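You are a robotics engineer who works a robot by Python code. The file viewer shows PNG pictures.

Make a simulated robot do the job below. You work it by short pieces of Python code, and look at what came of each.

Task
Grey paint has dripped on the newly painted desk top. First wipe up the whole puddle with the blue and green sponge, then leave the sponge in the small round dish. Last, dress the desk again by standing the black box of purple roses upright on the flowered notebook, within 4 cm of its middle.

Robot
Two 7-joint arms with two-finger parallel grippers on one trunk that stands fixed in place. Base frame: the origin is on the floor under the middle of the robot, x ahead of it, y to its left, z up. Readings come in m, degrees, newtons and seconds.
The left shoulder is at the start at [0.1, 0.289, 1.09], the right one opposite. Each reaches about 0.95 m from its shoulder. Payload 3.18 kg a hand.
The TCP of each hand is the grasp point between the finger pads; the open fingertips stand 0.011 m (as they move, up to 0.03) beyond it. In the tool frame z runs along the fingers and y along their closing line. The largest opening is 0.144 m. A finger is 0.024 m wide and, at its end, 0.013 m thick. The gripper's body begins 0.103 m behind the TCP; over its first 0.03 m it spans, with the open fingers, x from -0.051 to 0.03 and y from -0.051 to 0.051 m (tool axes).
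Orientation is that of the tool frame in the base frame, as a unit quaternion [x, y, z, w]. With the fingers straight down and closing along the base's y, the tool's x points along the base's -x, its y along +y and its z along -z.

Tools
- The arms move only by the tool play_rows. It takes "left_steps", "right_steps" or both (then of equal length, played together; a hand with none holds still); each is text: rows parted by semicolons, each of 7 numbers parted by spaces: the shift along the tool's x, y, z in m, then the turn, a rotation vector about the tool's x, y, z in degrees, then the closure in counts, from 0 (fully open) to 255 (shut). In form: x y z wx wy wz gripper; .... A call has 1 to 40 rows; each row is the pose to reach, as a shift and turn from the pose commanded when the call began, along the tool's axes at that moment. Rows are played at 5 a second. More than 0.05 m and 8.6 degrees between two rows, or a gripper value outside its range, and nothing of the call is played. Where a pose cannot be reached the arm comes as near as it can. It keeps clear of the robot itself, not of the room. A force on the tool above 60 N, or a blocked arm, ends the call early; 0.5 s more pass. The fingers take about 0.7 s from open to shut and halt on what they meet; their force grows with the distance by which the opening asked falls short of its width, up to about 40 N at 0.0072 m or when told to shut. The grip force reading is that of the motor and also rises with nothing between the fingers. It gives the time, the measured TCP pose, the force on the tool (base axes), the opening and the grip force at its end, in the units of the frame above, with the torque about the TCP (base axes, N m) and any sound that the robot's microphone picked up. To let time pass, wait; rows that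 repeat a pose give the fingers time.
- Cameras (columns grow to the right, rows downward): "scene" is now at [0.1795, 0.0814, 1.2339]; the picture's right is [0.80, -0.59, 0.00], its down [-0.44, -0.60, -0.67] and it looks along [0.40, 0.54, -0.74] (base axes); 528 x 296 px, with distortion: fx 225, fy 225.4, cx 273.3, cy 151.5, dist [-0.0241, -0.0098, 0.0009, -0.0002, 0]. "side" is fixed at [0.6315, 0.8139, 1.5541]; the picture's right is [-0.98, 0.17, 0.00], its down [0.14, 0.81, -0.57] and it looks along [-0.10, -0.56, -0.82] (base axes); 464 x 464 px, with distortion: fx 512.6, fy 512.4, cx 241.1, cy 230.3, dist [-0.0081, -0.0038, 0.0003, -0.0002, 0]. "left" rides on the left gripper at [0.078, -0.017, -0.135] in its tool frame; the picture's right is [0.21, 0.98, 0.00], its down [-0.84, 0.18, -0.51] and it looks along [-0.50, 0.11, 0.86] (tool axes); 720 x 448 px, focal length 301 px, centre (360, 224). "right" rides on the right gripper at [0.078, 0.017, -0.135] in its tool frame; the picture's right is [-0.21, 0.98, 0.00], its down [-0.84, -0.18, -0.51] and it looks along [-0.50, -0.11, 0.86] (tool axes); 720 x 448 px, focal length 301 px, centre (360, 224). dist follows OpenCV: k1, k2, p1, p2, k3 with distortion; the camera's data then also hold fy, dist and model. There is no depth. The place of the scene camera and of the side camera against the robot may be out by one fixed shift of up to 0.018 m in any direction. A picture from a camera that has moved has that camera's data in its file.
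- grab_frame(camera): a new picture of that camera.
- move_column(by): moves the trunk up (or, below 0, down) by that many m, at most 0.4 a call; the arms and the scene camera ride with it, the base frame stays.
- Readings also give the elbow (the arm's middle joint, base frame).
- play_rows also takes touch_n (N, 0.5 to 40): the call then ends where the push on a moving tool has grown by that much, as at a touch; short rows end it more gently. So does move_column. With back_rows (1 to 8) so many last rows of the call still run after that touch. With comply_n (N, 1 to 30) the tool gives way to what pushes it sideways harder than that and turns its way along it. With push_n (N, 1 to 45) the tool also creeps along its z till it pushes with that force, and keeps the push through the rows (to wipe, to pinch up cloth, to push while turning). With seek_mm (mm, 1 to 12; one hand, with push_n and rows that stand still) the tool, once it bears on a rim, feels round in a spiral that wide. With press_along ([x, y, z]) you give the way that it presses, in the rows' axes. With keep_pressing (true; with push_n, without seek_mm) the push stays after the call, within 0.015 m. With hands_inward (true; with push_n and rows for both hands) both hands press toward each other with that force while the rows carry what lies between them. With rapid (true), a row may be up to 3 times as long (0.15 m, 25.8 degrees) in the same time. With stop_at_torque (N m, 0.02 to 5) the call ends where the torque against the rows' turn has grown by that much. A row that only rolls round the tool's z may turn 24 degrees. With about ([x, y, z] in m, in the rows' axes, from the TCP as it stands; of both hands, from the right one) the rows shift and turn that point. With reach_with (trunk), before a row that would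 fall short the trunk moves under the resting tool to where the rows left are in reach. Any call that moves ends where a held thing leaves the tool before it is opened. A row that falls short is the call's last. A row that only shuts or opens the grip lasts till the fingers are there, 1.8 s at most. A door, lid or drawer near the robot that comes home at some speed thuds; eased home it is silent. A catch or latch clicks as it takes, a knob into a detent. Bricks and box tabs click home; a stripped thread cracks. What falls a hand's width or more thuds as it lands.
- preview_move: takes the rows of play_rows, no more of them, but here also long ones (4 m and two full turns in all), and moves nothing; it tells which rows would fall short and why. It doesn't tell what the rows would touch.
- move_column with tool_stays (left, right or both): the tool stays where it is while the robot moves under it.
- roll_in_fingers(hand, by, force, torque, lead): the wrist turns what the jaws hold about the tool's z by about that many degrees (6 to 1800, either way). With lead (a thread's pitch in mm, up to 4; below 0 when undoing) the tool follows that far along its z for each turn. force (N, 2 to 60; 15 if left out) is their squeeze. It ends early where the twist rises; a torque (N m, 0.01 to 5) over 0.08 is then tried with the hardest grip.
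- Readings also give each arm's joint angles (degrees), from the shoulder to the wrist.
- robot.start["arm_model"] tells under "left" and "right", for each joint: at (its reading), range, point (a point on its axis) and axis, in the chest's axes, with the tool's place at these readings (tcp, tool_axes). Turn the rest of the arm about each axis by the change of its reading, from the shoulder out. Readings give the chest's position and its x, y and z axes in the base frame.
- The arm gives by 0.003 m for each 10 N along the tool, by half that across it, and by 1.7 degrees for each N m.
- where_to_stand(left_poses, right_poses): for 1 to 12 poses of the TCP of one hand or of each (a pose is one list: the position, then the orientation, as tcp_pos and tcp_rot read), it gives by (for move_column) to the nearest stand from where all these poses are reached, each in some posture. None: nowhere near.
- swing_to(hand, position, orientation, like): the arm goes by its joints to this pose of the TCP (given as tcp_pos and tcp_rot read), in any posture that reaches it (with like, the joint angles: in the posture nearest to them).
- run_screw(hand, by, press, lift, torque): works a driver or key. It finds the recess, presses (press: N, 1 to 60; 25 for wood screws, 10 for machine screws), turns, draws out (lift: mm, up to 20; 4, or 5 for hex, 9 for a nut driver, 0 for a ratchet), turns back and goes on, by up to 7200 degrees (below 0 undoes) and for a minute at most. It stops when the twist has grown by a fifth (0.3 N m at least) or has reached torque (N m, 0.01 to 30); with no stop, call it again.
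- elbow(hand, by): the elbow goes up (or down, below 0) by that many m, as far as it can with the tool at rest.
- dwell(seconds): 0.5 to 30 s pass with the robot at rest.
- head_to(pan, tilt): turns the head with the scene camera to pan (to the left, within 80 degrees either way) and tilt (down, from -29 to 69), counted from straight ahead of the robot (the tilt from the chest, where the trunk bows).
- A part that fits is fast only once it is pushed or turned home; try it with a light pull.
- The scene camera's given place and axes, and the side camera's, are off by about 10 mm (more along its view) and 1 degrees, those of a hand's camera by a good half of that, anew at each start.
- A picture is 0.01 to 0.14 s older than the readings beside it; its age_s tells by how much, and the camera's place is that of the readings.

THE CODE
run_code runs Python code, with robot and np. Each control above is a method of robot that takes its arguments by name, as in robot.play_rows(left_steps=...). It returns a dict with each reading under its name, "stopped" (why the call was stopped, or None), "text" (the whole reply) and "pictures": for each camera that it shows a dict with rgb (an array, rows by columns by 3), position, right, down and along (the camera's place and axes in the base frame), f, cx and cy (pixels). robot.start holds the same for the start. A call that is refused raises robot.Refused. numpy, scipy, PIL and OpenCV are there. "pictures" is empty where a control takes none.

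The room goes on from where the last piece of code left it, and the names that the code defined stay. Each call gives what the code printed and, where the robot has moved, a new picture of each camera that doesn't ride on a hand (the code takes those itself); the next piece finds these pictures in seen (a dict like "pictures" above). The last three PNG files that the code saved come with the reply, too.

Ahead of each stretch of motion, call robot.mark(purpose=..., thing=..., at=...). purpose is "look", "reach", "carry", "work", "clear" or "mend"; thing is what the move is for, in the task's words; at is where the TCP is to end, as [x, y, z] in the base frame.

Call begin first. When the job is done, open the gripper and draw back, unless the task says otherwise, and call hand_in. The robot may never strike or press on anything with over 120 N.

Request:
begin()

```text
The code runs in /workdir/runs/start0.
t: 0.0
left_tcp_pos: [0.3705, 0.5772, 1.0169]
left_tcp_rot: [0.001, 1.0, 0.0, -0.001]
left_ft_force: [-0.1, -0.5, 0.5]
left_moment: [0.01, 0.02, 0.0]
left_opening: 0.1437
left_grip_force: 0.0
left_joint angles: [111.5, -6.9, 65.9, 114.1, -53.5, -140.5, -57.6]
left_elbow: [0.4612, 0.2704, 1.1472]
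right_tcp_pos: [0.4965, 0.0035, 0.9865]
right_tcp_rot: [0.003, 1.0, 0.0, 0.0]
right_ft_force: [0.0, -0.3, -0.2]
right_moment: [0.0, -0.01, 0.02]
right_opening: 0.1435
right_grip_force: 0.1
right_joint angles: [122.5, 11.3, -87.7, 96.6, -109.1, 114.7, -131.5]
right_elbow: [0.4444, -0.3304, 1.2056]
trunk travel left (down, up): [-0.174, 0.196]
chest position: [0.081, -0.001, 1.0939]
chest axes: [[0.9703, -0.0002, -0.2418], [0.0002, 1.0, 0.0], [0.2418, 0.0, 0.9703]]
head pan, tilt: [53.6, 47.8]
at 0 s; pictures: scene, side
```

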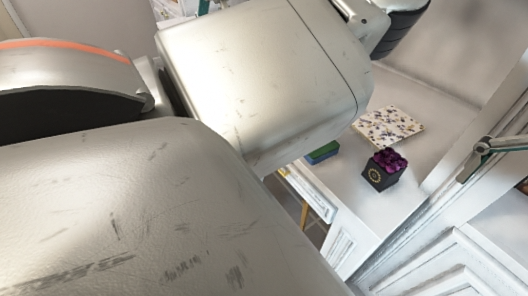

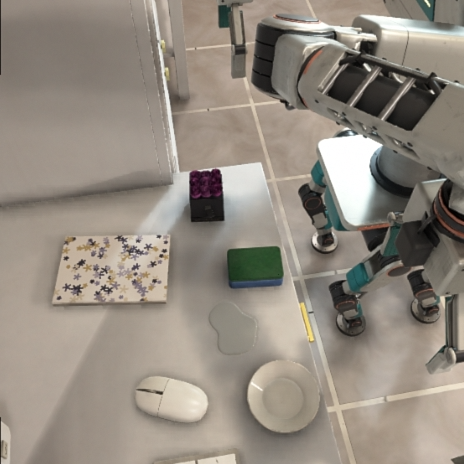

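```python
from PIL import Image
import cv2
print(robot.start.keys())
print(robot.start['text'])
P={}
for c in ['scene','side','left','right']:
    r=robot.grab_frame(camera=c)
    p=r['pictures'][c]; P[c]=p
    print(c,{k:v for k,v in p.items() if k!='rgb'})
def save(p,name,s=2,crop=None):
    im=Image.fromarray(p['rgb'])
    if crop: im=im.crop(crop)
    im.resize((int(im.width*s),int(im.height*s)),Image.BICUBIC).save(name)
save(P['side'],'side.png',2.5)
save(P['left'],'left.png',2)
save(P['right'],'right.png',2)
print(robot.start['arm_model'])
```

```text
dict_keys(['stopped', 'text', 't', 'left_tcp_pos', 'left_tcp_rot', 'left_ft_force', 'left_moment', 'left_opening', 'left_grip_force', 'left_joint angles', 'left_elbow', 'right_tcp_pos', 'right_tcp_rot', 'right_ft_force', 'right_moment', 'right_opening', 'right_grip_force', 'right_joint angles', 'right_elbow', 'trunk travel left (down, up)', 'chest position', 'chest axes', 'head pan, tilt', 'pictures', 'arm_model'])
t: 0.0
left_tcp_pos: [0.3705, 0.5772, 1.0169]
left_tcp_rot: [0.001, 1.0, 0.0, -0.001]
left_ft_force: [-0.1, -0.5, 0.5]
left_moment: [0.01, 0.02, 0.0]
left_opening: 0.1437
left_grip_force: 0.0
left_joint angles: [111.5, -6.9, 65.9, 114.1, -53.5, -140.5, -57.6]
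left_elbow: [0.4612, 0.2704, 1.1472]
right_tcp_pos: [0.4965, 0.0035, 0.9865]
right_tcp_rot: [0.003, 1.0, 0.0, 0.0]
right_ft_force: [0.0, -0.3, -0.2]
right_moment: [0.0, -0.01, 0.02]
right_opening: 0.1435
right_grip_force: 0.1
right_joint angles: [122.5, 11.3, -87.7, 96.6, -109.1, 114.7, -131.5]
right_elbow: [0.4444, -0.3304, 1.2056]
trunk travel left (down, up): [-0.174, 0.196]
chest position: [0.081, -0.001, 1.0939]
chest axes: [[0.9703, -0.0002, -0.2418], [0.0002, 1.0, 0.0], [0.2418, 0.0, 0.9703]]
head pan, tilt: [53.6, 47.8]
scene {'position': array([0.1795, 0.0814, 1.2339]), 'right': array([ 0.8045, -0.594 ,  0.    ]), 'down': array([-0.4401, -0.5961, -0.6716]), 'along': array([ 0.3989,  0.5403, -0.7409]), 'f': 225.0, 'cx': 273.3, 'cy': 151.5, 'fy': 225.4, 'dist': array([-0.0241, -0.0098,  0.0009, -0.0002,  0.    ]), 'model': 'radial', 'age_s': 0.101}
side {'position': array([0.6315, 0.8139, 1.5541]), 'right': array([-0.9846,  0.1748,  0.    ]), 'down': array([ 0.1432,  0.8065, -0.5736]), 'along': array([-0.1002, -0.5648, -0.8191]), 'f': 512.6, 'cx': 241.1, 'cy': 230.3, 'fy': 512.4, 'dist': array([-0.0081, -0.0038,  0.0003, -0.0002,  0.    ]), 'model': 'radial', 'age_s': 0.079}
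left {'position': array([0.2929, 0.5607, 1.1527]), 'right': array([-0.2064,  0.9784, -0.0015]), 'down': array([0.8431, 0.1785, 0.5073]), 'along': array([ 0.4966,  0.1034, -0.8618]), 'f': 300.9, 'cx': 360.0, 'cy': 224.0, 'age_s': 0.094}
right {'position': array([0.4168, 0.0198, 1.1217]), 'right': array([0.2109, 0.9775, 0.0019]), 'down': array([ 0.8424, -0.1827,  0.5069]), 'along': array([ 0.496 , -0.1053, -0.862 ]), 'f': 300.9, 'cx': 360.0, 'cy': 224.0, 'age_s': 0.076}
{'left': {'at': [111.45, -6.87, 65.93, 114.06, -53.52, -140.53, -57.63], 'range': [[-66.0, 170.0], [-23.0, 147.0], [-147.0, 147.0], [2.0, 144.0], [-164.0, 164.0], [-164.0, 164.0], [-172.0, 172.0]], 'point': [[0.02, 0.2156, 0.0], [0.02, 0.2886, 0.0], [0.1209, 0.2755, 0.0396], [0.3549, 0.2734, 0.1453], [0.3355, 0.3758, 0.1863], [0.2395, 0.576, 0.24], [0.2527, 0.5761, 0.1866]], 'axis': [[0.0, -1.0, 0.0], [-0.3657, 0.0, 0.9307], [-0.9241, 0.1196, -0.3631], [-0.3793, -0.4049, 0.832], [0.42, -0.8765, -0.2351], [0.5889, -0.4656, 0.6606], [-0.24, -0.0005, 0.9708]], 'slides': [False, False, False, False, False, False, False], 'tcp': [0.2998, 0.5762, -0.0037], 'tool_axes': [[-0.9708, 0.0025, -0.24], [0.0023, 1.0, 0.0011], [0.24, 0.0005, -0.9708]]}, 'right': {'at': [122.52, 11.34, -87.68, 96.62, -109.14, 114.66, -131.51], 'range': [[-66.0, 170.0], [-23.0, 147.0], [-147.0, 147.0], [2.0, 144.0], [-164.0, 164.0], [-164.0, 164.0], [-172.0, 172.0]], 'point': [[0.02, -0.2156, 0.0], [0.02, -0.2886, 0.0], [0.1103, -0.31, 0.0576], [0.3255, -0.3295, 0.1962], [0.3568, -0.225, 0.2215], [0.3676, 0.0025, 0.2393], [0.3809, 0.0026, 0.1859]], 'axis': [[0.0, -1.0, 0.0], [0.5376, 0.0, -0.8432], [0.8268, -0.1966, 0.5271], [-0.5439, -0.0397, 0.8382], [0.0476, 0.9958, 0.078], [-0.5072, 0.5767, -0.6405], [0.2411, 0.0015, -0.9705]], 'slides':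 [False, False, False, False, False, False, False], 'tcp': [0.4282, 0.0029, -0.0043], 'tool_axes': [[-0.9705, 0.0031, -0.2411], [0.0027, 1.0, 0.0022], [0.2411, 0.0015, -0.9705]]}}
at 0 s; pictures: side.png, left.png, right.png
```

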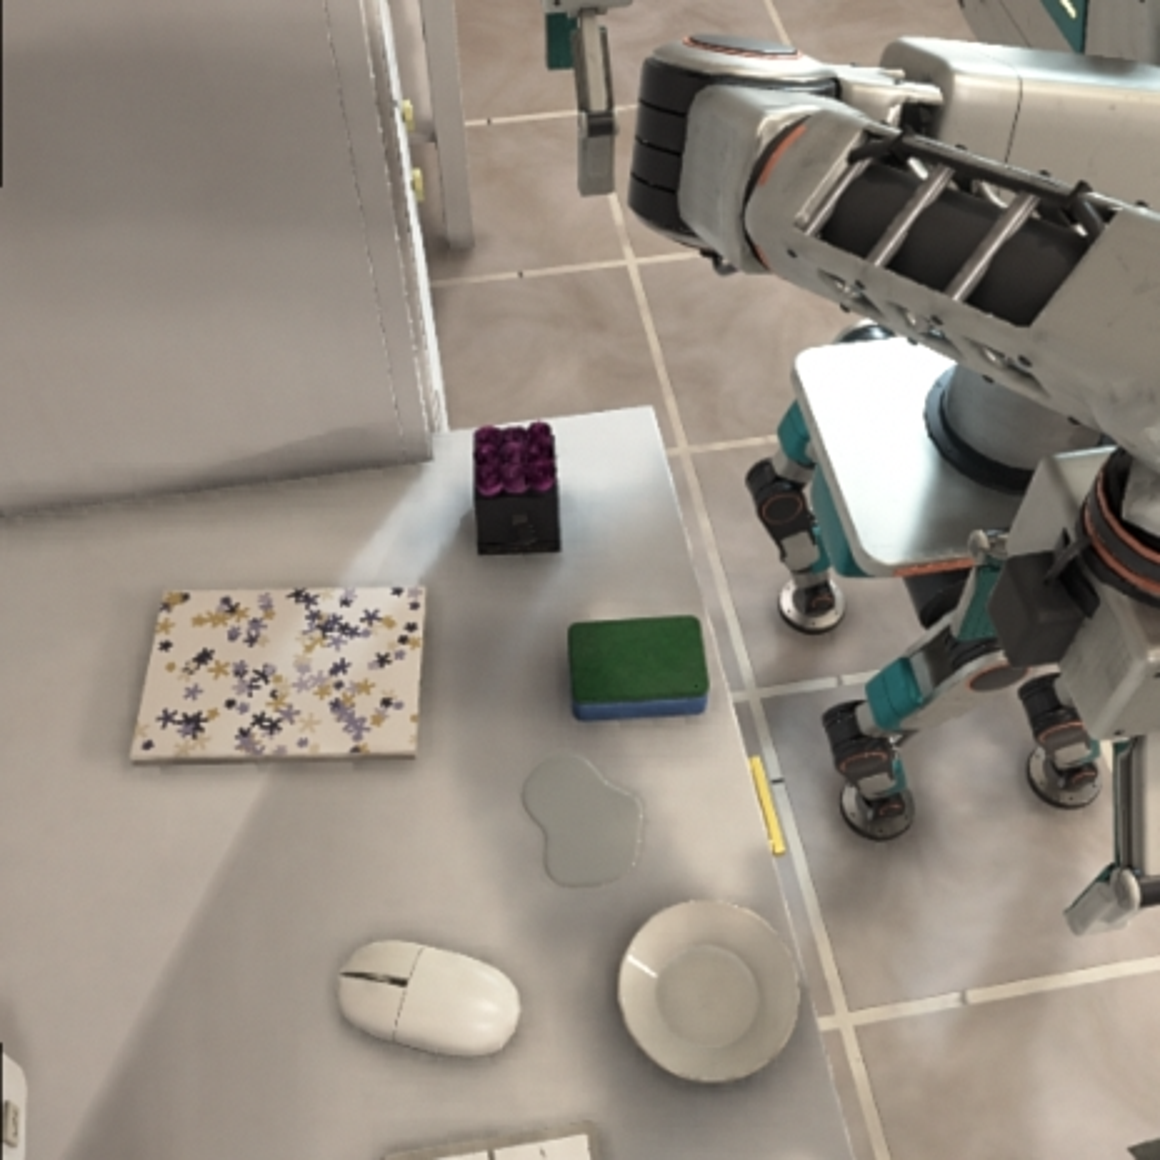

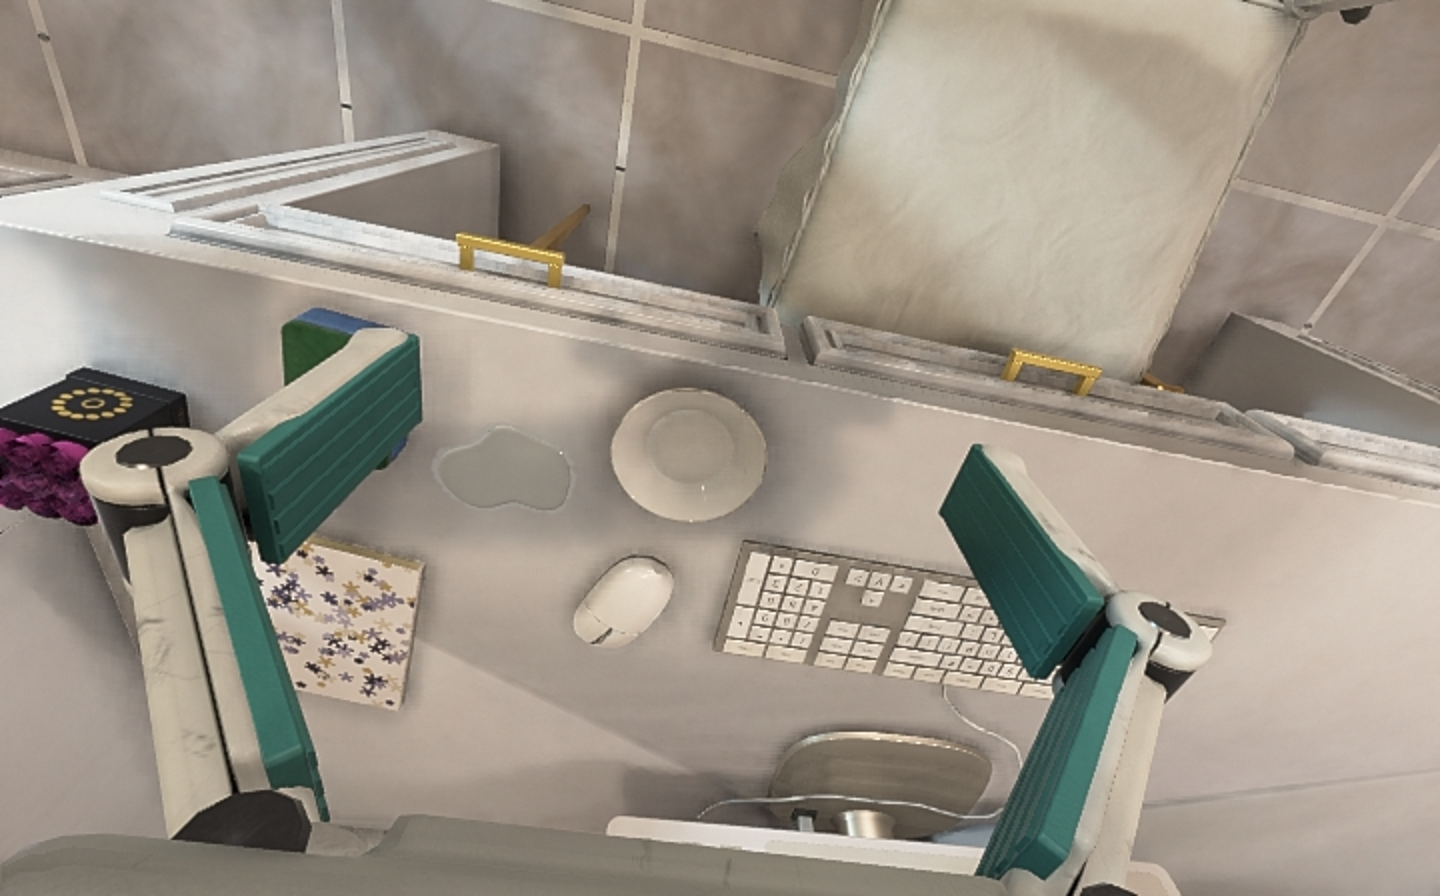

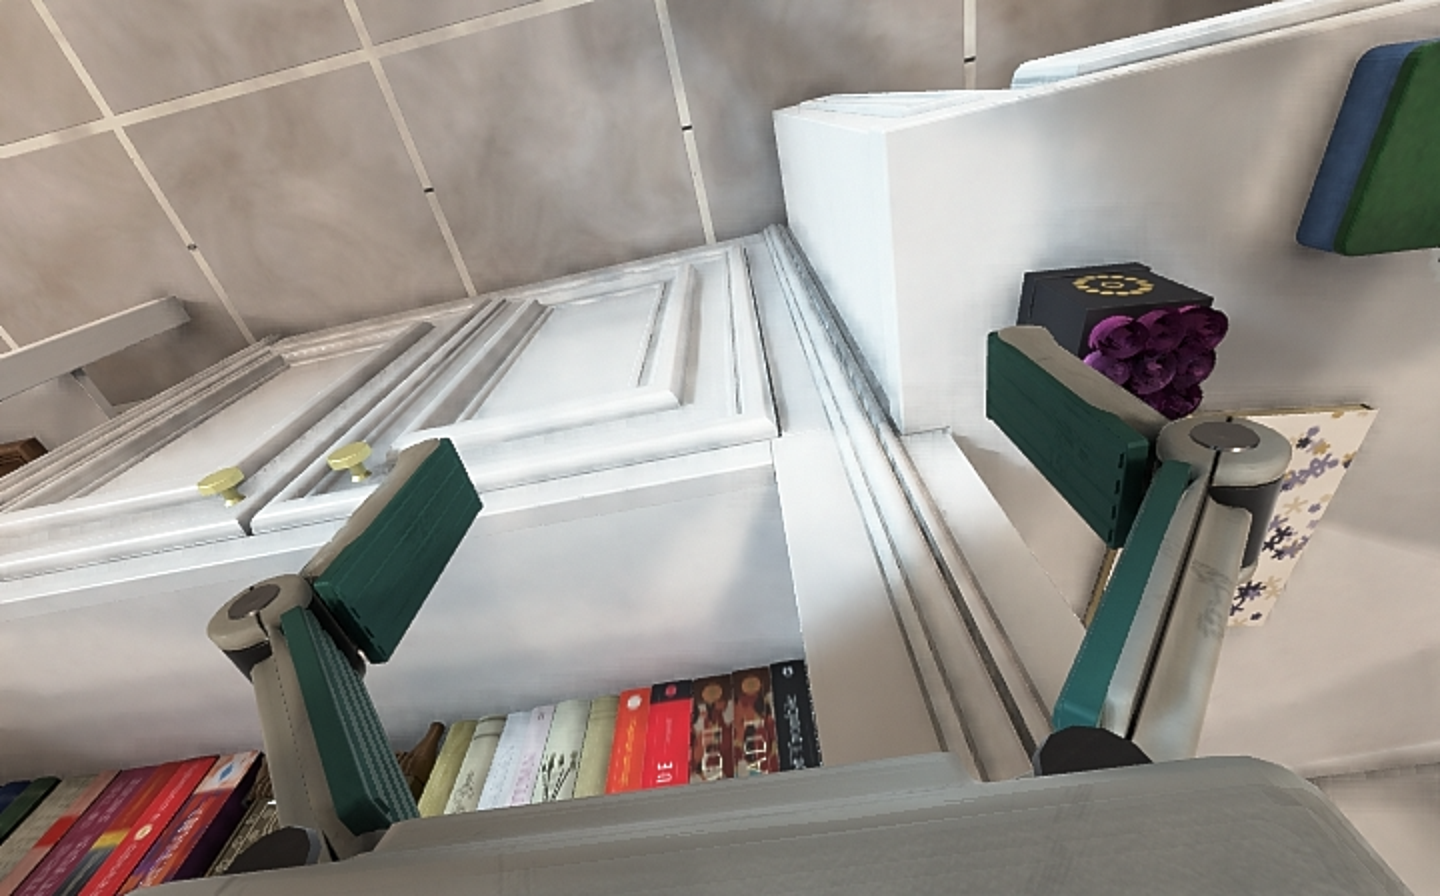

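```python
from PIL import ImageDraw
def zoom(p,name,crop,s=6,step=10,pts=None):
    im=Image.fromarray(p['rgb']).crop(crop)
    im=im.resize((im.width*s,im.height*s),Image.BICUBIC)
    d=ImageDraw.Draw(im)
    x0,y0,x1,y1=crop
    for x in range((x0//step+1)*step,x1,step):
        X=(x-x0+.5)*s; d.line([(X,0),(X,8)],fill=(255,0,0)); d.text((X-8,10),str(x),fill=(255,0,0))
        for y in range((y0//step+1)*step,y1,step):
            Y=(y-y0+.5)*s; d.ellipse([X-1,Y-1,X+1,Y+1],fill=(255,0,0))
    for y in range((y0//step+1)*step,y1,step):
        Y=(y-y0+.5)*s; d.line([(0,Y),(8,Y)],fill=(255,0,0)); d.text((10,Y-5),str(y),fill=(255,0,0))
    if pts is not None:
        for (x,y) in pts:
            X=(x-x0+.5)*s;Y=(y-y0+.5)*s; d.ellipse([X-3,Y-3,X+3,Y+3],outline=(0,255,255))
    im.save(name)
zoom(P['side'],'a.png',(140,150,330,370),6)
zoom(P['scene'],'b.png',(270,90,450,240),7)
zoom(P['right'],'c.png',(420,0,720,330),4,20)
```

```text
at 0 s; pictures: a.png, b.png, c.png
```

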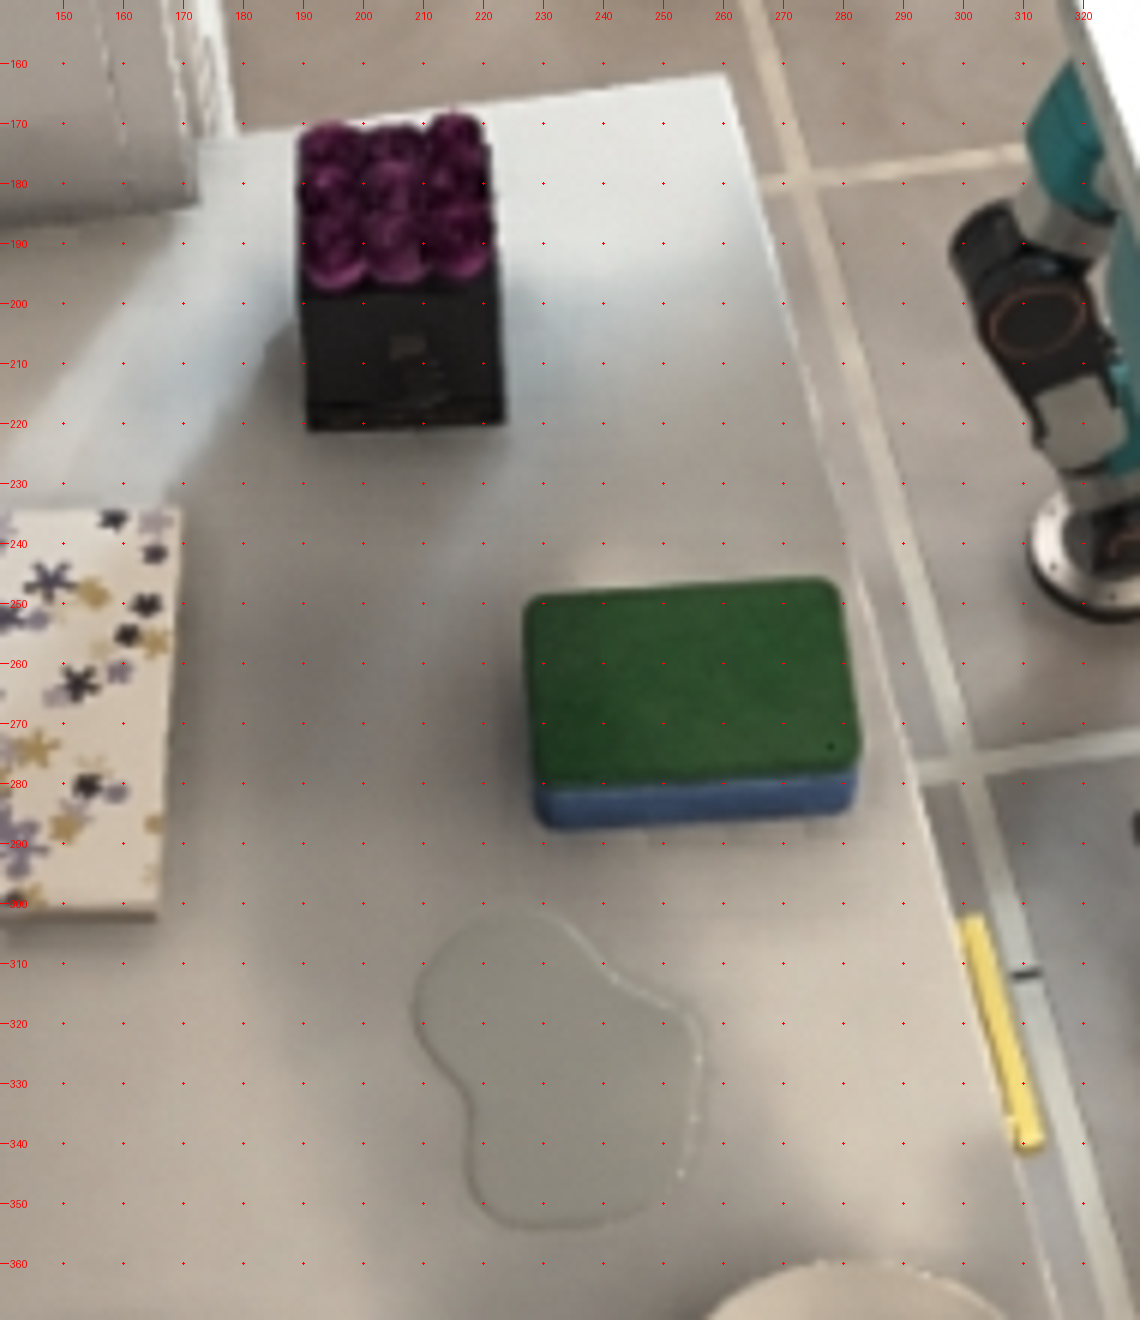

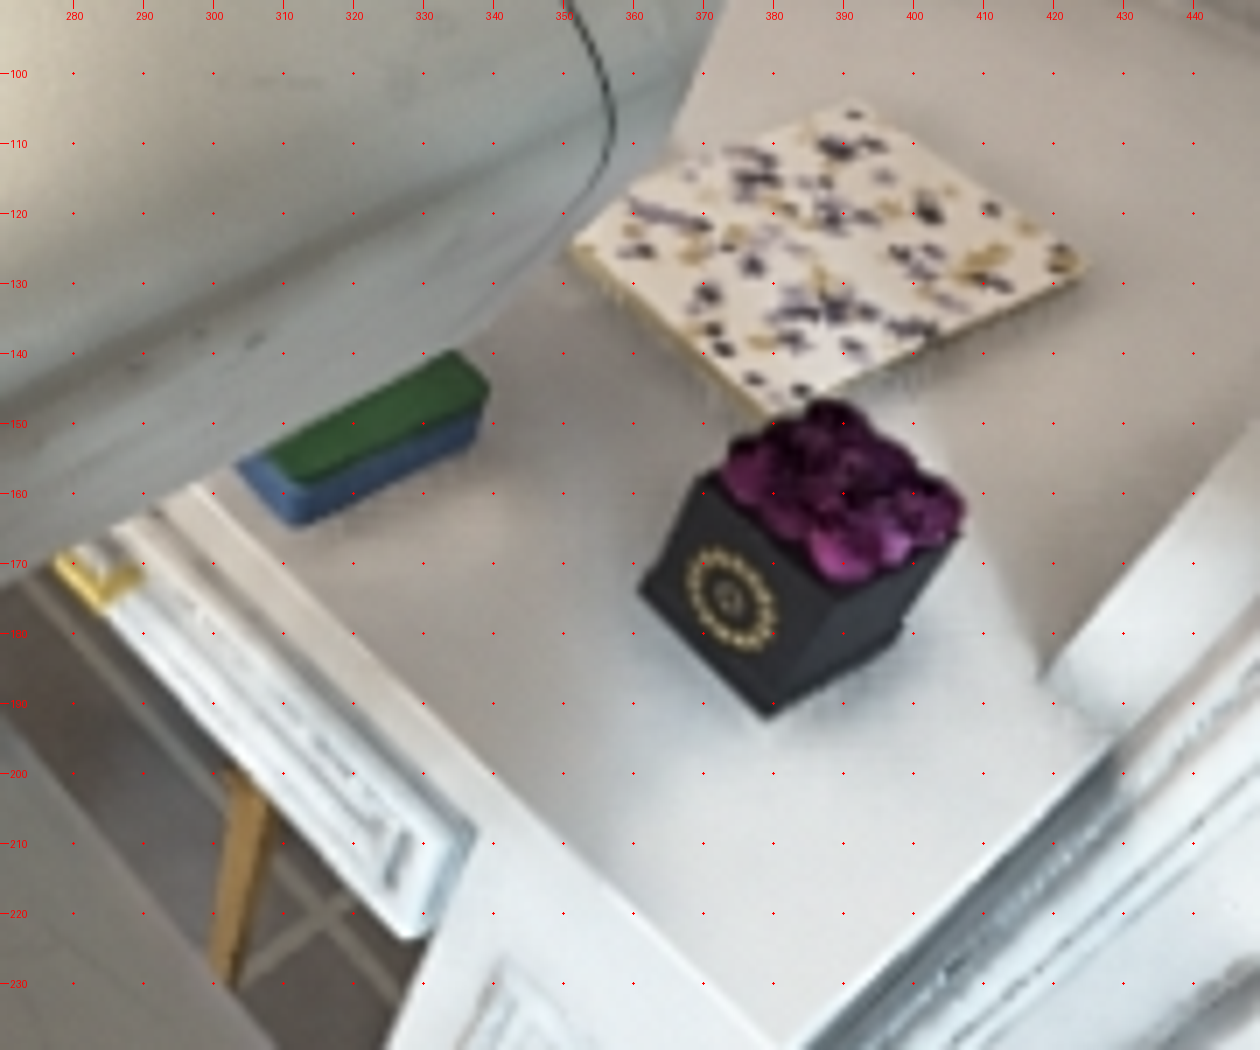

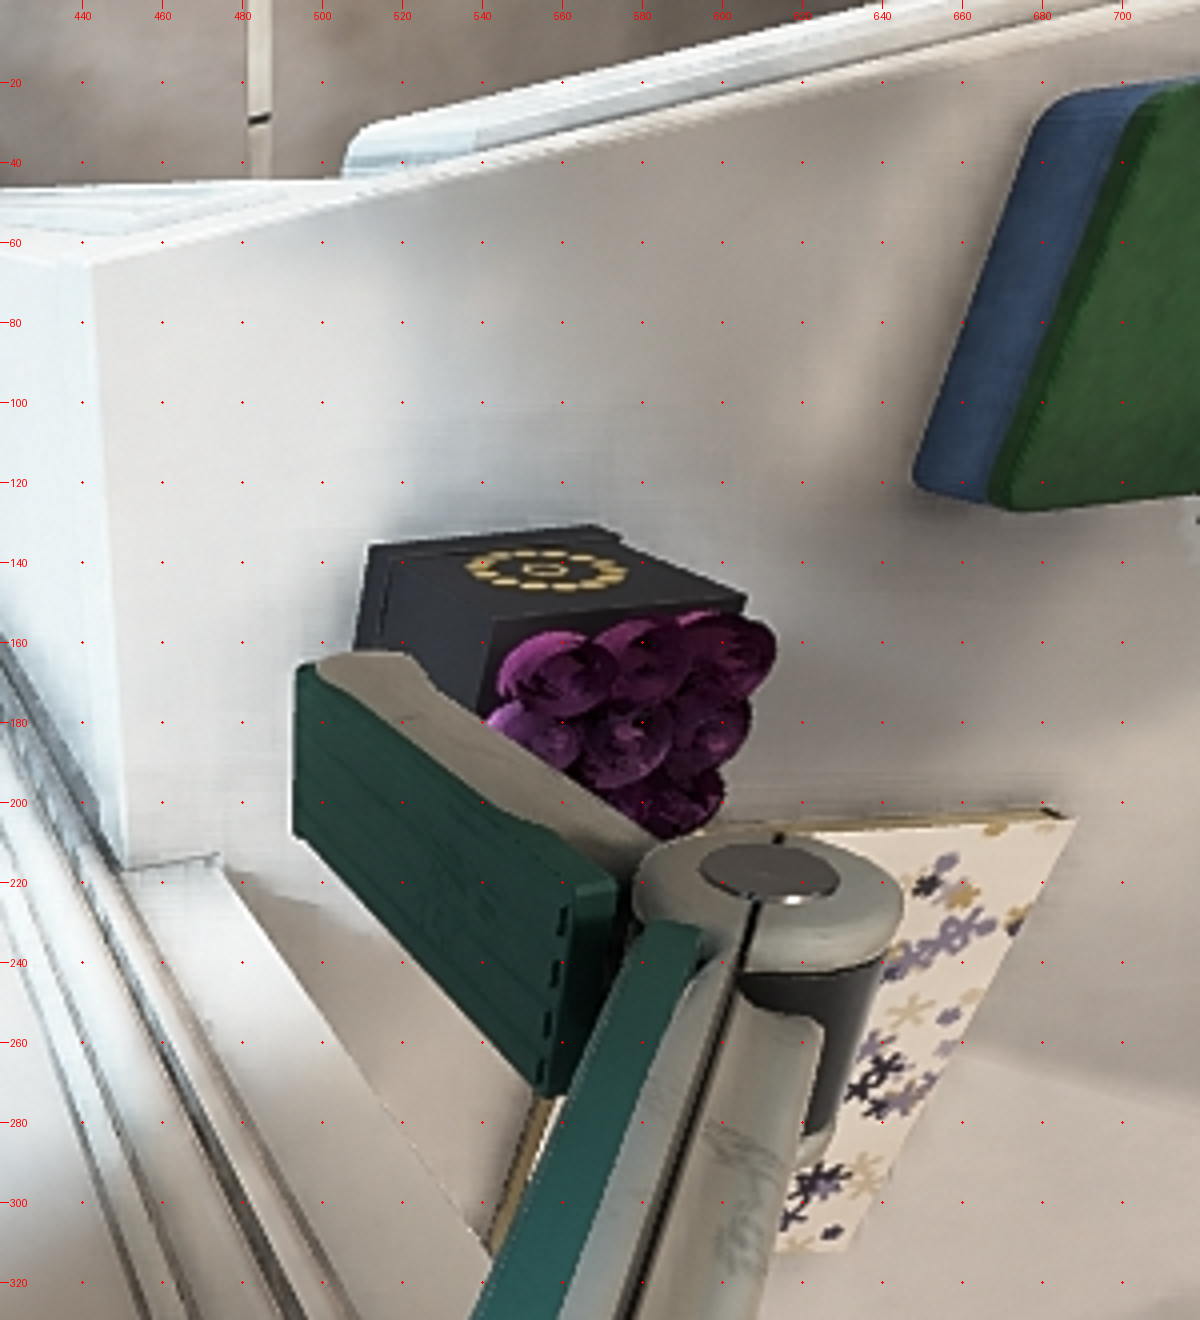

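```python
zoom(P['left'],'a.png',(0,130,240,370),5)
zoom(P['left'],'b.png',(200,100,440,340),5)
zoom(P['side'],'c.png',(40,220,340,464),4)
```

```text
at 0 s; pictures: a.png, b.png, c.png
```

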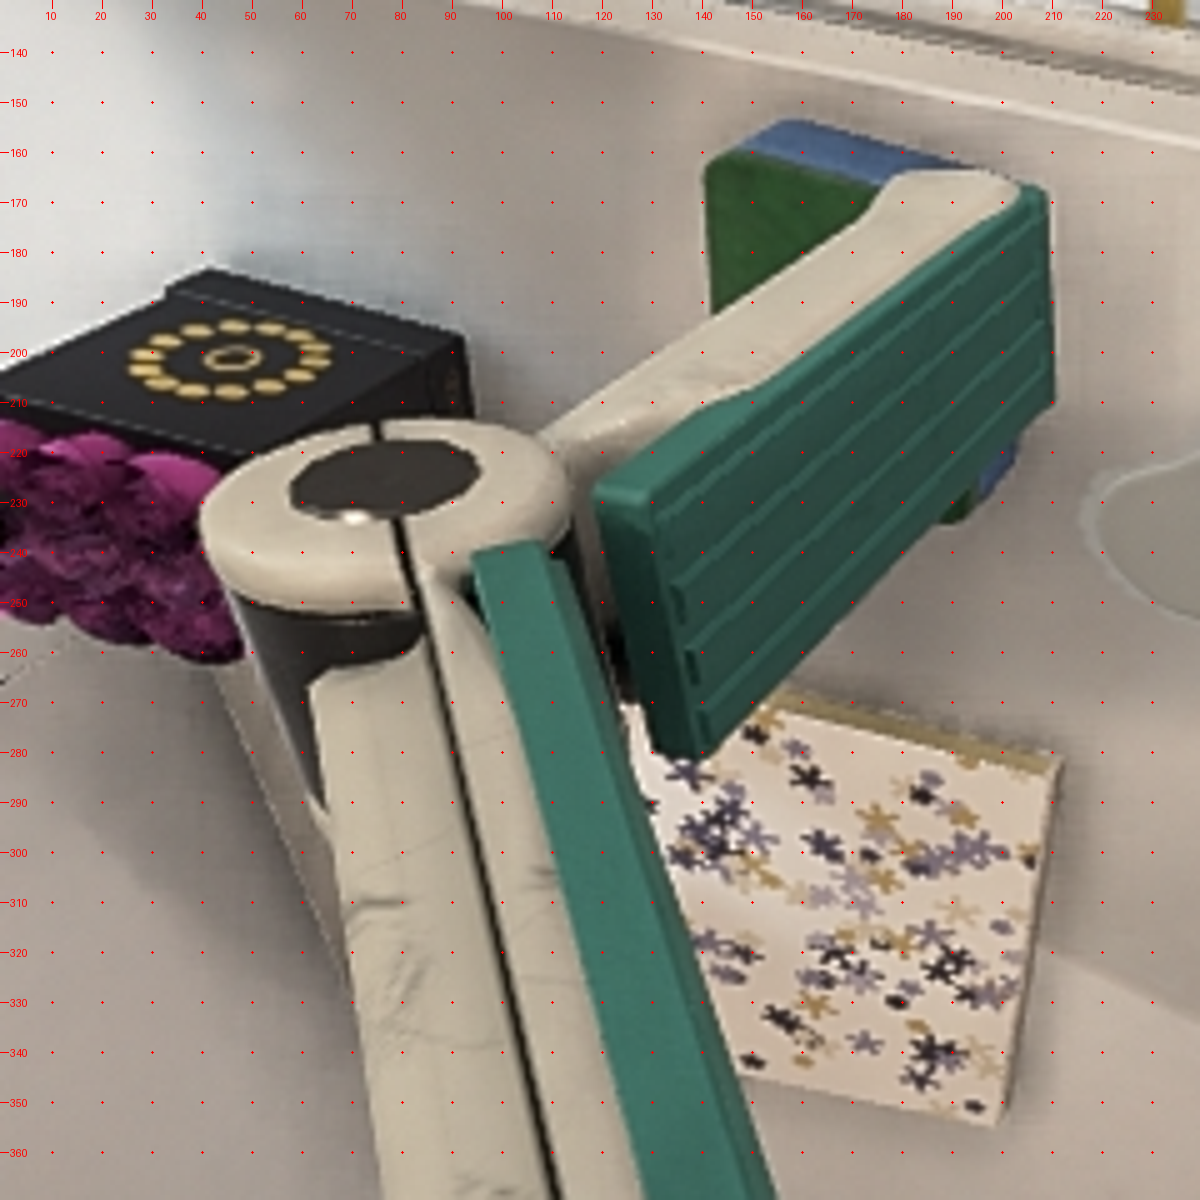

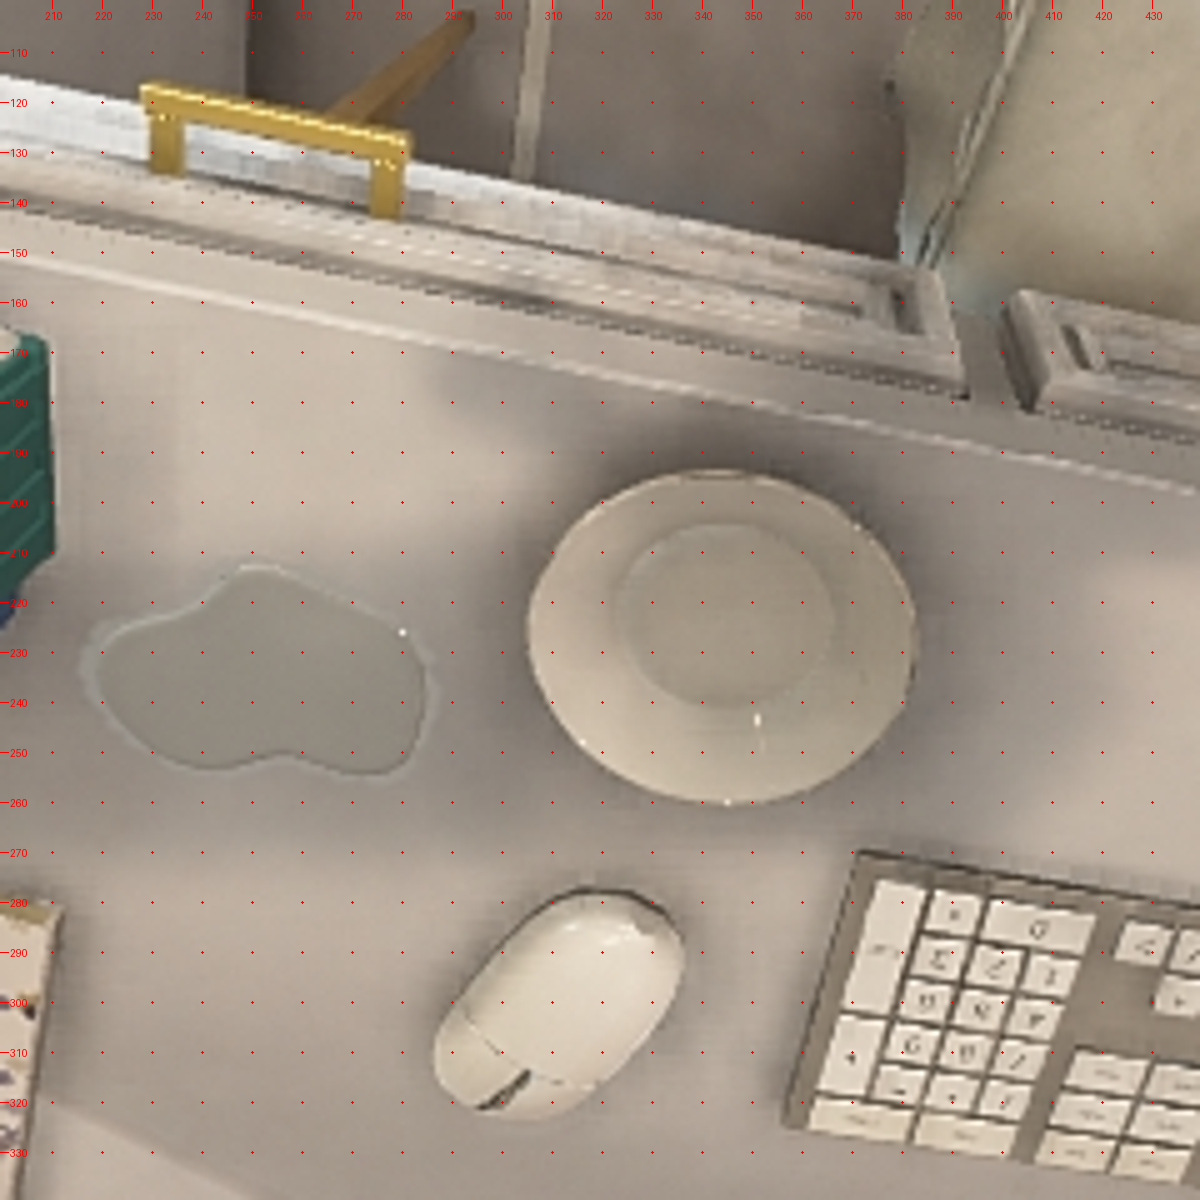

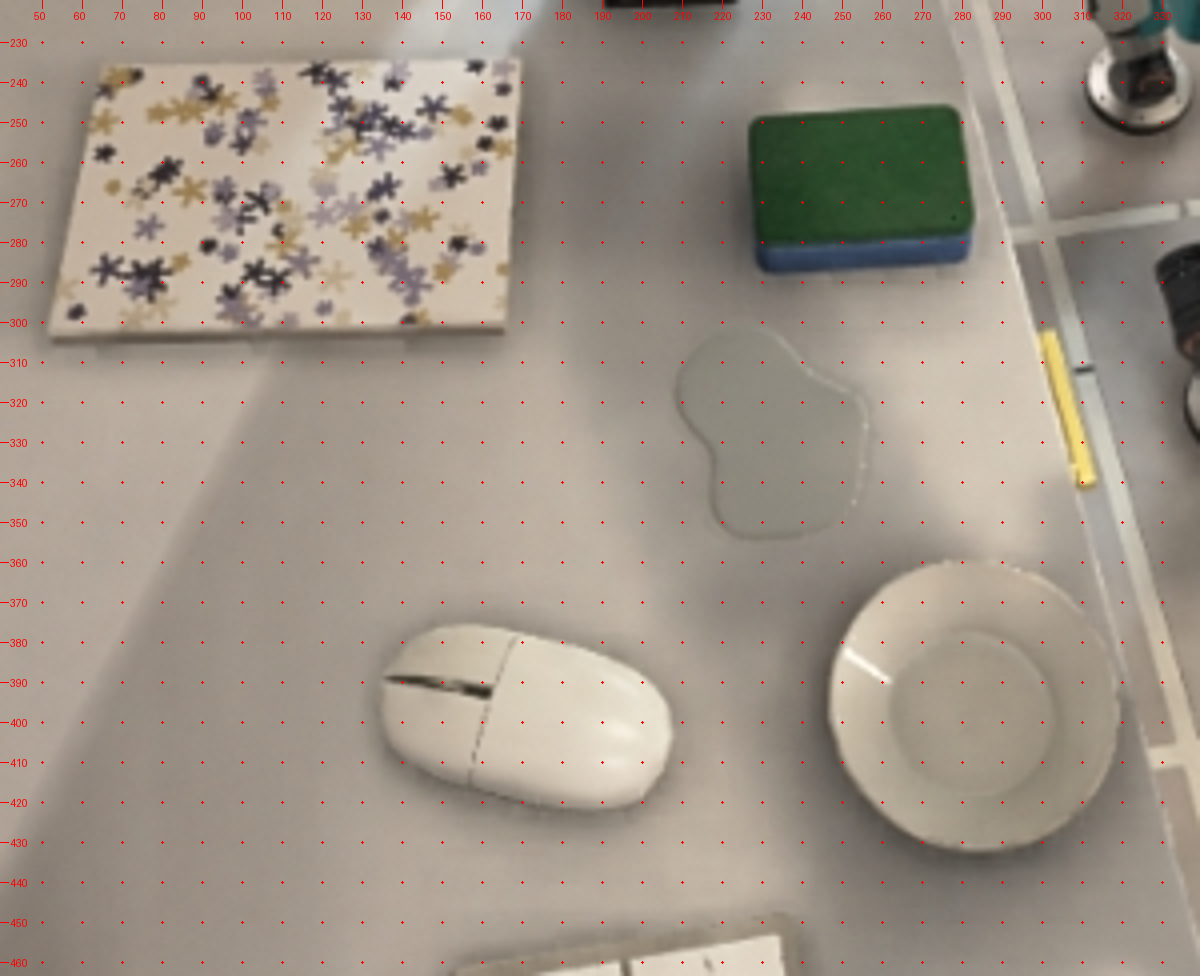

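```python
from scipy.spatial.transform import Rotation as R, Slerp
from scipy.optimize import least_squares
def cam(p,d=None):
    M=np.array([p['right'],p['down'],p['along']]).T
    u,_,vt=np.linalg.svd(M); M=u@vt
    c=dict(pos=np.array(p['position'],float),M=M,K=np.array([[p['f'],0,p['cx']],[0,p.get('fy',p['f']),p['cy']],[0,0,1.]]),dist=np.array(p.get('dist',np.zeros(5)),float),rgb=p['rgb'])
    if d is not None:
        c['pos']=c['pos']+M@d[:3]; c['M']=M@R.from_rotvec(d[3:]).as_matrix()
    return c
def proj(c,X):
    X=np.atleast_2d(X); q=(X-c['pos'])@c['M']; x=q[:,0]/q[:,2]; y=q[:,1]/q[:,2]
    k1,k2,p1,p2,k3=c['dist']; r2=x*x+y*y; f=1+k1*r2+k2*r2**2+k3*r2**3
    xd=x*f+2*p1*x*y+p2*(r2+2*x*x); yd=y*f+p1*(r2+2*y*y)+2*p2*x*y
    return np.c_[c['K'][0,0]*xd+c['K'][0,2],c['K'][1,1]*yd+c['K'][1,2]]
def ray(c,uv):
    n=cv2.undistortPoints(np.array([[uv]],float),c['K'],c['dist'])[0,0]
    d=c['M']@np.array([n[0],n[1],1]); return d/np.linalg.norm(d)
def onz(c,uv,z):
    d=ray(c,uv); return c['pos']+d*(z-c['pos'][2])/d[2]
def tri(obs):
    A=np.zeros((3,3));b=np.zeros(3)
    for c,uv in obs:
        d=ray(c,uv); Q=np.eye(3)-np.outer(d,d); A+=Q; b+=Q@c['pos']
    return np.linalg.solve(A,b)
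F={
'nb_nl':dict(side=(165.5,300.7),left=(210,284.5),right=(688.5,204),scene=(350.5,124.3)),
'nb_fl':dict(side=(52,303),left=(198.5,355),right=(632,312),scene=(391,103.5)),
'nb_fr':dict(side=(65.5,236),scene=(425.5,127.5)),
'nb_f1':dict(side=(58.7,297.5),left=(194.5,350.7),right=(627.5,307.5),scene=(391.5,105.8)),
'nb_f2':dict(side=(154,280.2),left=(184,288.3),right=(651.3,220.5),scene=(361,125.3)),
'nb_f3':dict(side=(152.7,263.2),left=(161.5,284.7),scene=(370.7,131.5)),
'nb_f4':dict(side=(160.5,255.3),left=(151,276.5),scene=(371.5,136.8)),
'nb_f5':dict(side=(158.3,236),scene=(384,145.3)),
'nb_f6':dict(side=(65.7,257.5),left=(150,341.7),scene=(411,119.3)),
'logo':dict(left=(46.3,201),right=(555.7,141.7),scene=(373.8,175)),
'd_box_nl':dict(side=(223.7,220.2),left=(92.5,196.5),right=(568,130.5),scene=(360.5,174)),
'd_box_nr':dict(left=(41.5,183),right=(511.7,136),scene=(379,192.5)),
'boxtop_nl':dict(right=(606,148.5),scene=(369.3,158.2)),
'boxtop_nr':dict(right=(543,154.3),scene=(389.5,175.3)),
'd_corner':dict(side=(260.2,161.7),right=(442,65.5)),
'd_cab':dict(side=(172.7,183.5),right=(474,213),scene=(418,186.5)),
'h1':dict(side=(301.5,302.5),left=(228.5,118.5)),
'h2':dict(side=(311,340.5),left=(281.5,128)),
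'kb':dict(side=(237,448),left=(371.5,270.7)),
'mouse':dict(side=(162.3,392.5),left=(305,314)),
}
CN=['side','scene','left','right']
V={k:(k,P[k]) for k in CN}
def ba(F,V,zfix=None,verbose=True):
    names=list(F)
    X0=np.array([tri([(cam(V[c][1]),uv) for c,uv in F[n].items()]) for n in names])
    def res(x):
        D={c:x[6*i:6*i+6] for i,c in enumerate(CN)}
        C={v:cam(V[v][1],D[V[v][0]]) for v in V}
        zd,zn=x[24:26]; X=x[26:].reshape(-1,3); r=[]
        for c in CN:
            s=1 if c in('side','scene') else .55
            r+=list(D[c][:3]/(np.array([.006,.006,.009])*s))+list(D[c][3:]/(np.radians(.6)*s))
        for n,Xn in zip(names,X):
            for c,uv in F[n].items(): r+=list((proj(C[c],Xn)[0]-uv)/.6)
            if n.startswith('d_'): r.append((Xn[2]-zd)/.001)
            if n.startswith('nb_'): r.append((Xn[2]-zn)/.0007)
        if zfix is not None: r.append((zd-zfix[0])/zfix[1])
        return np.array(r)
    s=least_squares(res,np.r_[np.zeros(24),.75,.76,X0.ravel()],loss='soft_l1',x_scale=.01)
    x=s.x; D={c:x[6*i:6*i+6] for i,c in enumerate(CN)}; X=dict(zip(names,x[26:].reshape(-1,3)))
    C={v:cam(V[v][1],D[V[v][0]]) for v in V}
    if verbose:
        for c in CN: print(c,np.round(D[c][:3]*1000,1),np.round(np.degrees(D[c][3:]),2))
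        print('z',x[24:26])
        for n,x0 in zip(names,X0): print(n,np.round(X[n],4),np.round(x0,3),{c:round(float(np.linalg.norm(proj(C[c],X[n])[0]-uv)),1) for c,uv in F[n].items()})
    return D,C,X,x[24],x[25]
np.set_printoptions(precision=4,suppress=True)
D,C,X,zd,zn=ba(F,V)
```

```text
side [ 2.3 -3.9 -0.5] [ 0.34  0.63 -0.19]
scene [-7.7  1.  -1.5] [ 0.11 -0.83 -0.02]
left [0.1 0.3 3.2] [-0.26  0.11  0.03]
right [0.1 1.4 1. ] [ 0.14 -0.18  0.02]
z [0.7702 0.7795]
nb_nl [0.6743 0.3909 0.7785] [0.685 0.386 0.769] {'side': 0.5, 'left': 0.3, 'right': 0.1, 'scene': 4.6}
nb_fl [0.8626 0.3636 0.7797] [0.874 0.362 0.776] {'side': 0.2, 'left': 0.5, 'right': 0.4, 'scene': 0.2}
nb_fr [0.8424 0.2281 0.7795] [0.863 0.221 0.77 ] {'side': 0.0, 'scene': 0.1}
nb_f1 [0.8518 0.3553 0.7794] [0.864 0.353 0.775] {'side': 0.1, 'left': 0.3, 'right': 0.1, 'scene': 0.2}
nb_f2 [0.6897 0.3499 0.7796] [0.699 0.348 0.776] {'side': 0.3, 'left': 0.1, 'right': 0.1, 'scene': 0.5}
nb_f3 [0.6895 0.3147 0.7796] [0.705 0.308 0.77 ] {'side': 0.2, 'left': 0.1, 'scene': 0.5}
nb_f4 [0.6745 0.3003 0.7795] [0.69  0.293 0.769] {'side': 0.1, 'left': 0.1, 'scene': 0.1}
nb_f5 [0.6746 0.2575 0.7795] [0.693 0.253 0.77 ] {'side': 0.1, 'scene': 0.1}
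nb_f6 [0.8412 0.2762 0.7795] [0.86  0.268 0.769] {'side': 0.2, 'left': 0.1, 'scene': 0.1}
logo [0.546  0.2033 0.8031] [0.546 0.198 0.808] {'left': 0.1, 'right': 0.1, 'scene': 0.1}
d_box_nl [0.5489 0.2346 0.7702] [0.556 0.232 0.766] {'side': 0.3, 'left': 0.1, 'right': 0.2, 'scene': 0.2}
d_box_nr [0.5414 0.1718 0.7704] [0.541 0.167 0.776] {'left': 0.1, 'right': 0.1, 'scene': 0.2}
boxtop_nl [0.5496 0.2317 0.8363] [0.536 0.212 0.864] {'right': 0.1, 'scene': 0.4}
boxtop_nr [0.542  0.1724 0.8382] [0.528 0.158 0.867] {'right': 0.1, 'scene': 0.2}
d_corner [0.4515 0.0988 0.7703] [0.458 0.101 0.758] {'side': 0.5, 'right': 0.2}
d_cab [0.6352 0.1266 0.7699] [0.648 0.125 0.761] {'side': 0.3, 'right': 0.2, 'scene': 0.6}
h1 [0.4265 0.3901 0.6864] [0.434 0.376 0.646] {'side': 0.2, 'left': 0.1}
h2 [0.4265 0.4659 0.6791] [0.434 0.457 0.639] {'side': 0.4, 'left': 0.4}
kb [0.5957 0.6438 0.773 ] [0.608 0.646 0.755] {'side': 0.0, 'left': 0.0}
mouse [0.6926 0.5516 0.7937] [0.707 0.551 0.778] {'side': 0.2, 'left': 0.2}
at 0 s; pictures: none, as the robot has not moved
```

```python
del F['nb_nl']['scene']
D,C,X,zd,zn=ba(F,V,verbose=False); print(zd,zn)
def ortho(c,z,name=None,xr=(.40,.90),yr=(.10,.68),res=.0005,step=.02,polys=None,gain=None):
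    xs=np.arange(xr[1],xr[0],-res); ys=np.arange(yr[1],yr[0],-res)
    XX,YY=np.meshgrid(xs,ys,indexing='ij')
    uv=proj(c,np.c_[XX.ravel(),YY.ravel(),np.full(XX.size,z)]).astype(np.float32).reshape(*XX.shape,2)
    a=cv2.remap(np.ascontiguousarray(c['rgb']),uv[...,0],uv[...,1],cv2.INTER_CUBIC)
    if name:
        b=a
        if gain: b=np.clip((a.astype(float)-np.median(a.reshape(-1,3),0))*gain+140,0,255).astype(np.uint8)
        im=Image.fromarray(b); d=ImageDraw.Draw(im)
        f=lambda x,y:((yr[1]-y)/res,(xr[1]-x)/res)
        for x in np.arange(xr[0],xr[1]+1e-9,step):
            d.text((2,f(x,0)[1]-5),'%.2f'%x,fill=(255,0,0))
            for y in np.arange(yr[0],yr[1]+1e-9,step):
                u,v=f(x,y); d.ellipse([u-1,v-1,u+1,v+1],fill=(255,0,0))
        for y in np.arange(yr[0],yr[1]+1e-9,step): d.text((f(0,y)[0]-10,2),'%.2f'%y,fill=(255,0,0))
        for pl in polys or []: d.line([f(*q[:2]) for q in list(pl)+[pl[0]]],fill=(0,255,255))
        im.save(name)
    return a
ortho(C['side'],zd,'a.png'); ortho(C['left'],zd,'b.png'); ortho(C['side'],zd+.03,'c.png')
# dish rim
def edge_pts(c,cen,rx,ry,n=60,w=3):
    from scipy.ndimage import map_coordinates,gaussian_filter
    g=gaussian_filter(c['rgb'].astype(float).mean(2),.6); out=[]
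    for a in np.linspace(0,2*np.pi,n,endpoint=False):
        t=np.arange(-w,w,.1); u=cen[0]+(rx+t)*np.cos(a); v=cen[1]+(ry+t)*np.sin(a)
        s=np.gradient(map_coordinates(g,[v,u],order=3)); i=np.argmin(s); out.append((u[i],v[i]))
    return np.array(out)
e1=edge_pts(C['side'],(283,396),36.3,36.5); e2=edge_pts(C['left'],(344,227),39,33.5)
def rr(x): return [np.linalg.norm(onz(c,uv,x[2])[:2]-x[:2])-x[3] for c,e in((C['side'],e1),(C['left'],e2)) for uv in e]
s=least_squares(rr,[.5,.55,.8,.06],loss='soft_l1',f_scale=.001); print('dish rim',s.x,np.std(s.fun))
b=tri([(C['side'],(282.5,397.7)),(C['left'],(344.5,222.7))]); print('dish floor',b,np.linalg.norm(onz(C['left'],(366.5,222),b[2])-onz(C['left'],(322.5,222),b[2])))
```

```text
0.7707986307820053 0.7798539936396369
dish rim [0.5151 0.5852 0.7927 0.0541] 0.0006965927193396597
dish floor [0.5149 0.5851 0.7755] 0.06354230173778386
at 0 s; pictures: a.png, b.png, c.png
```

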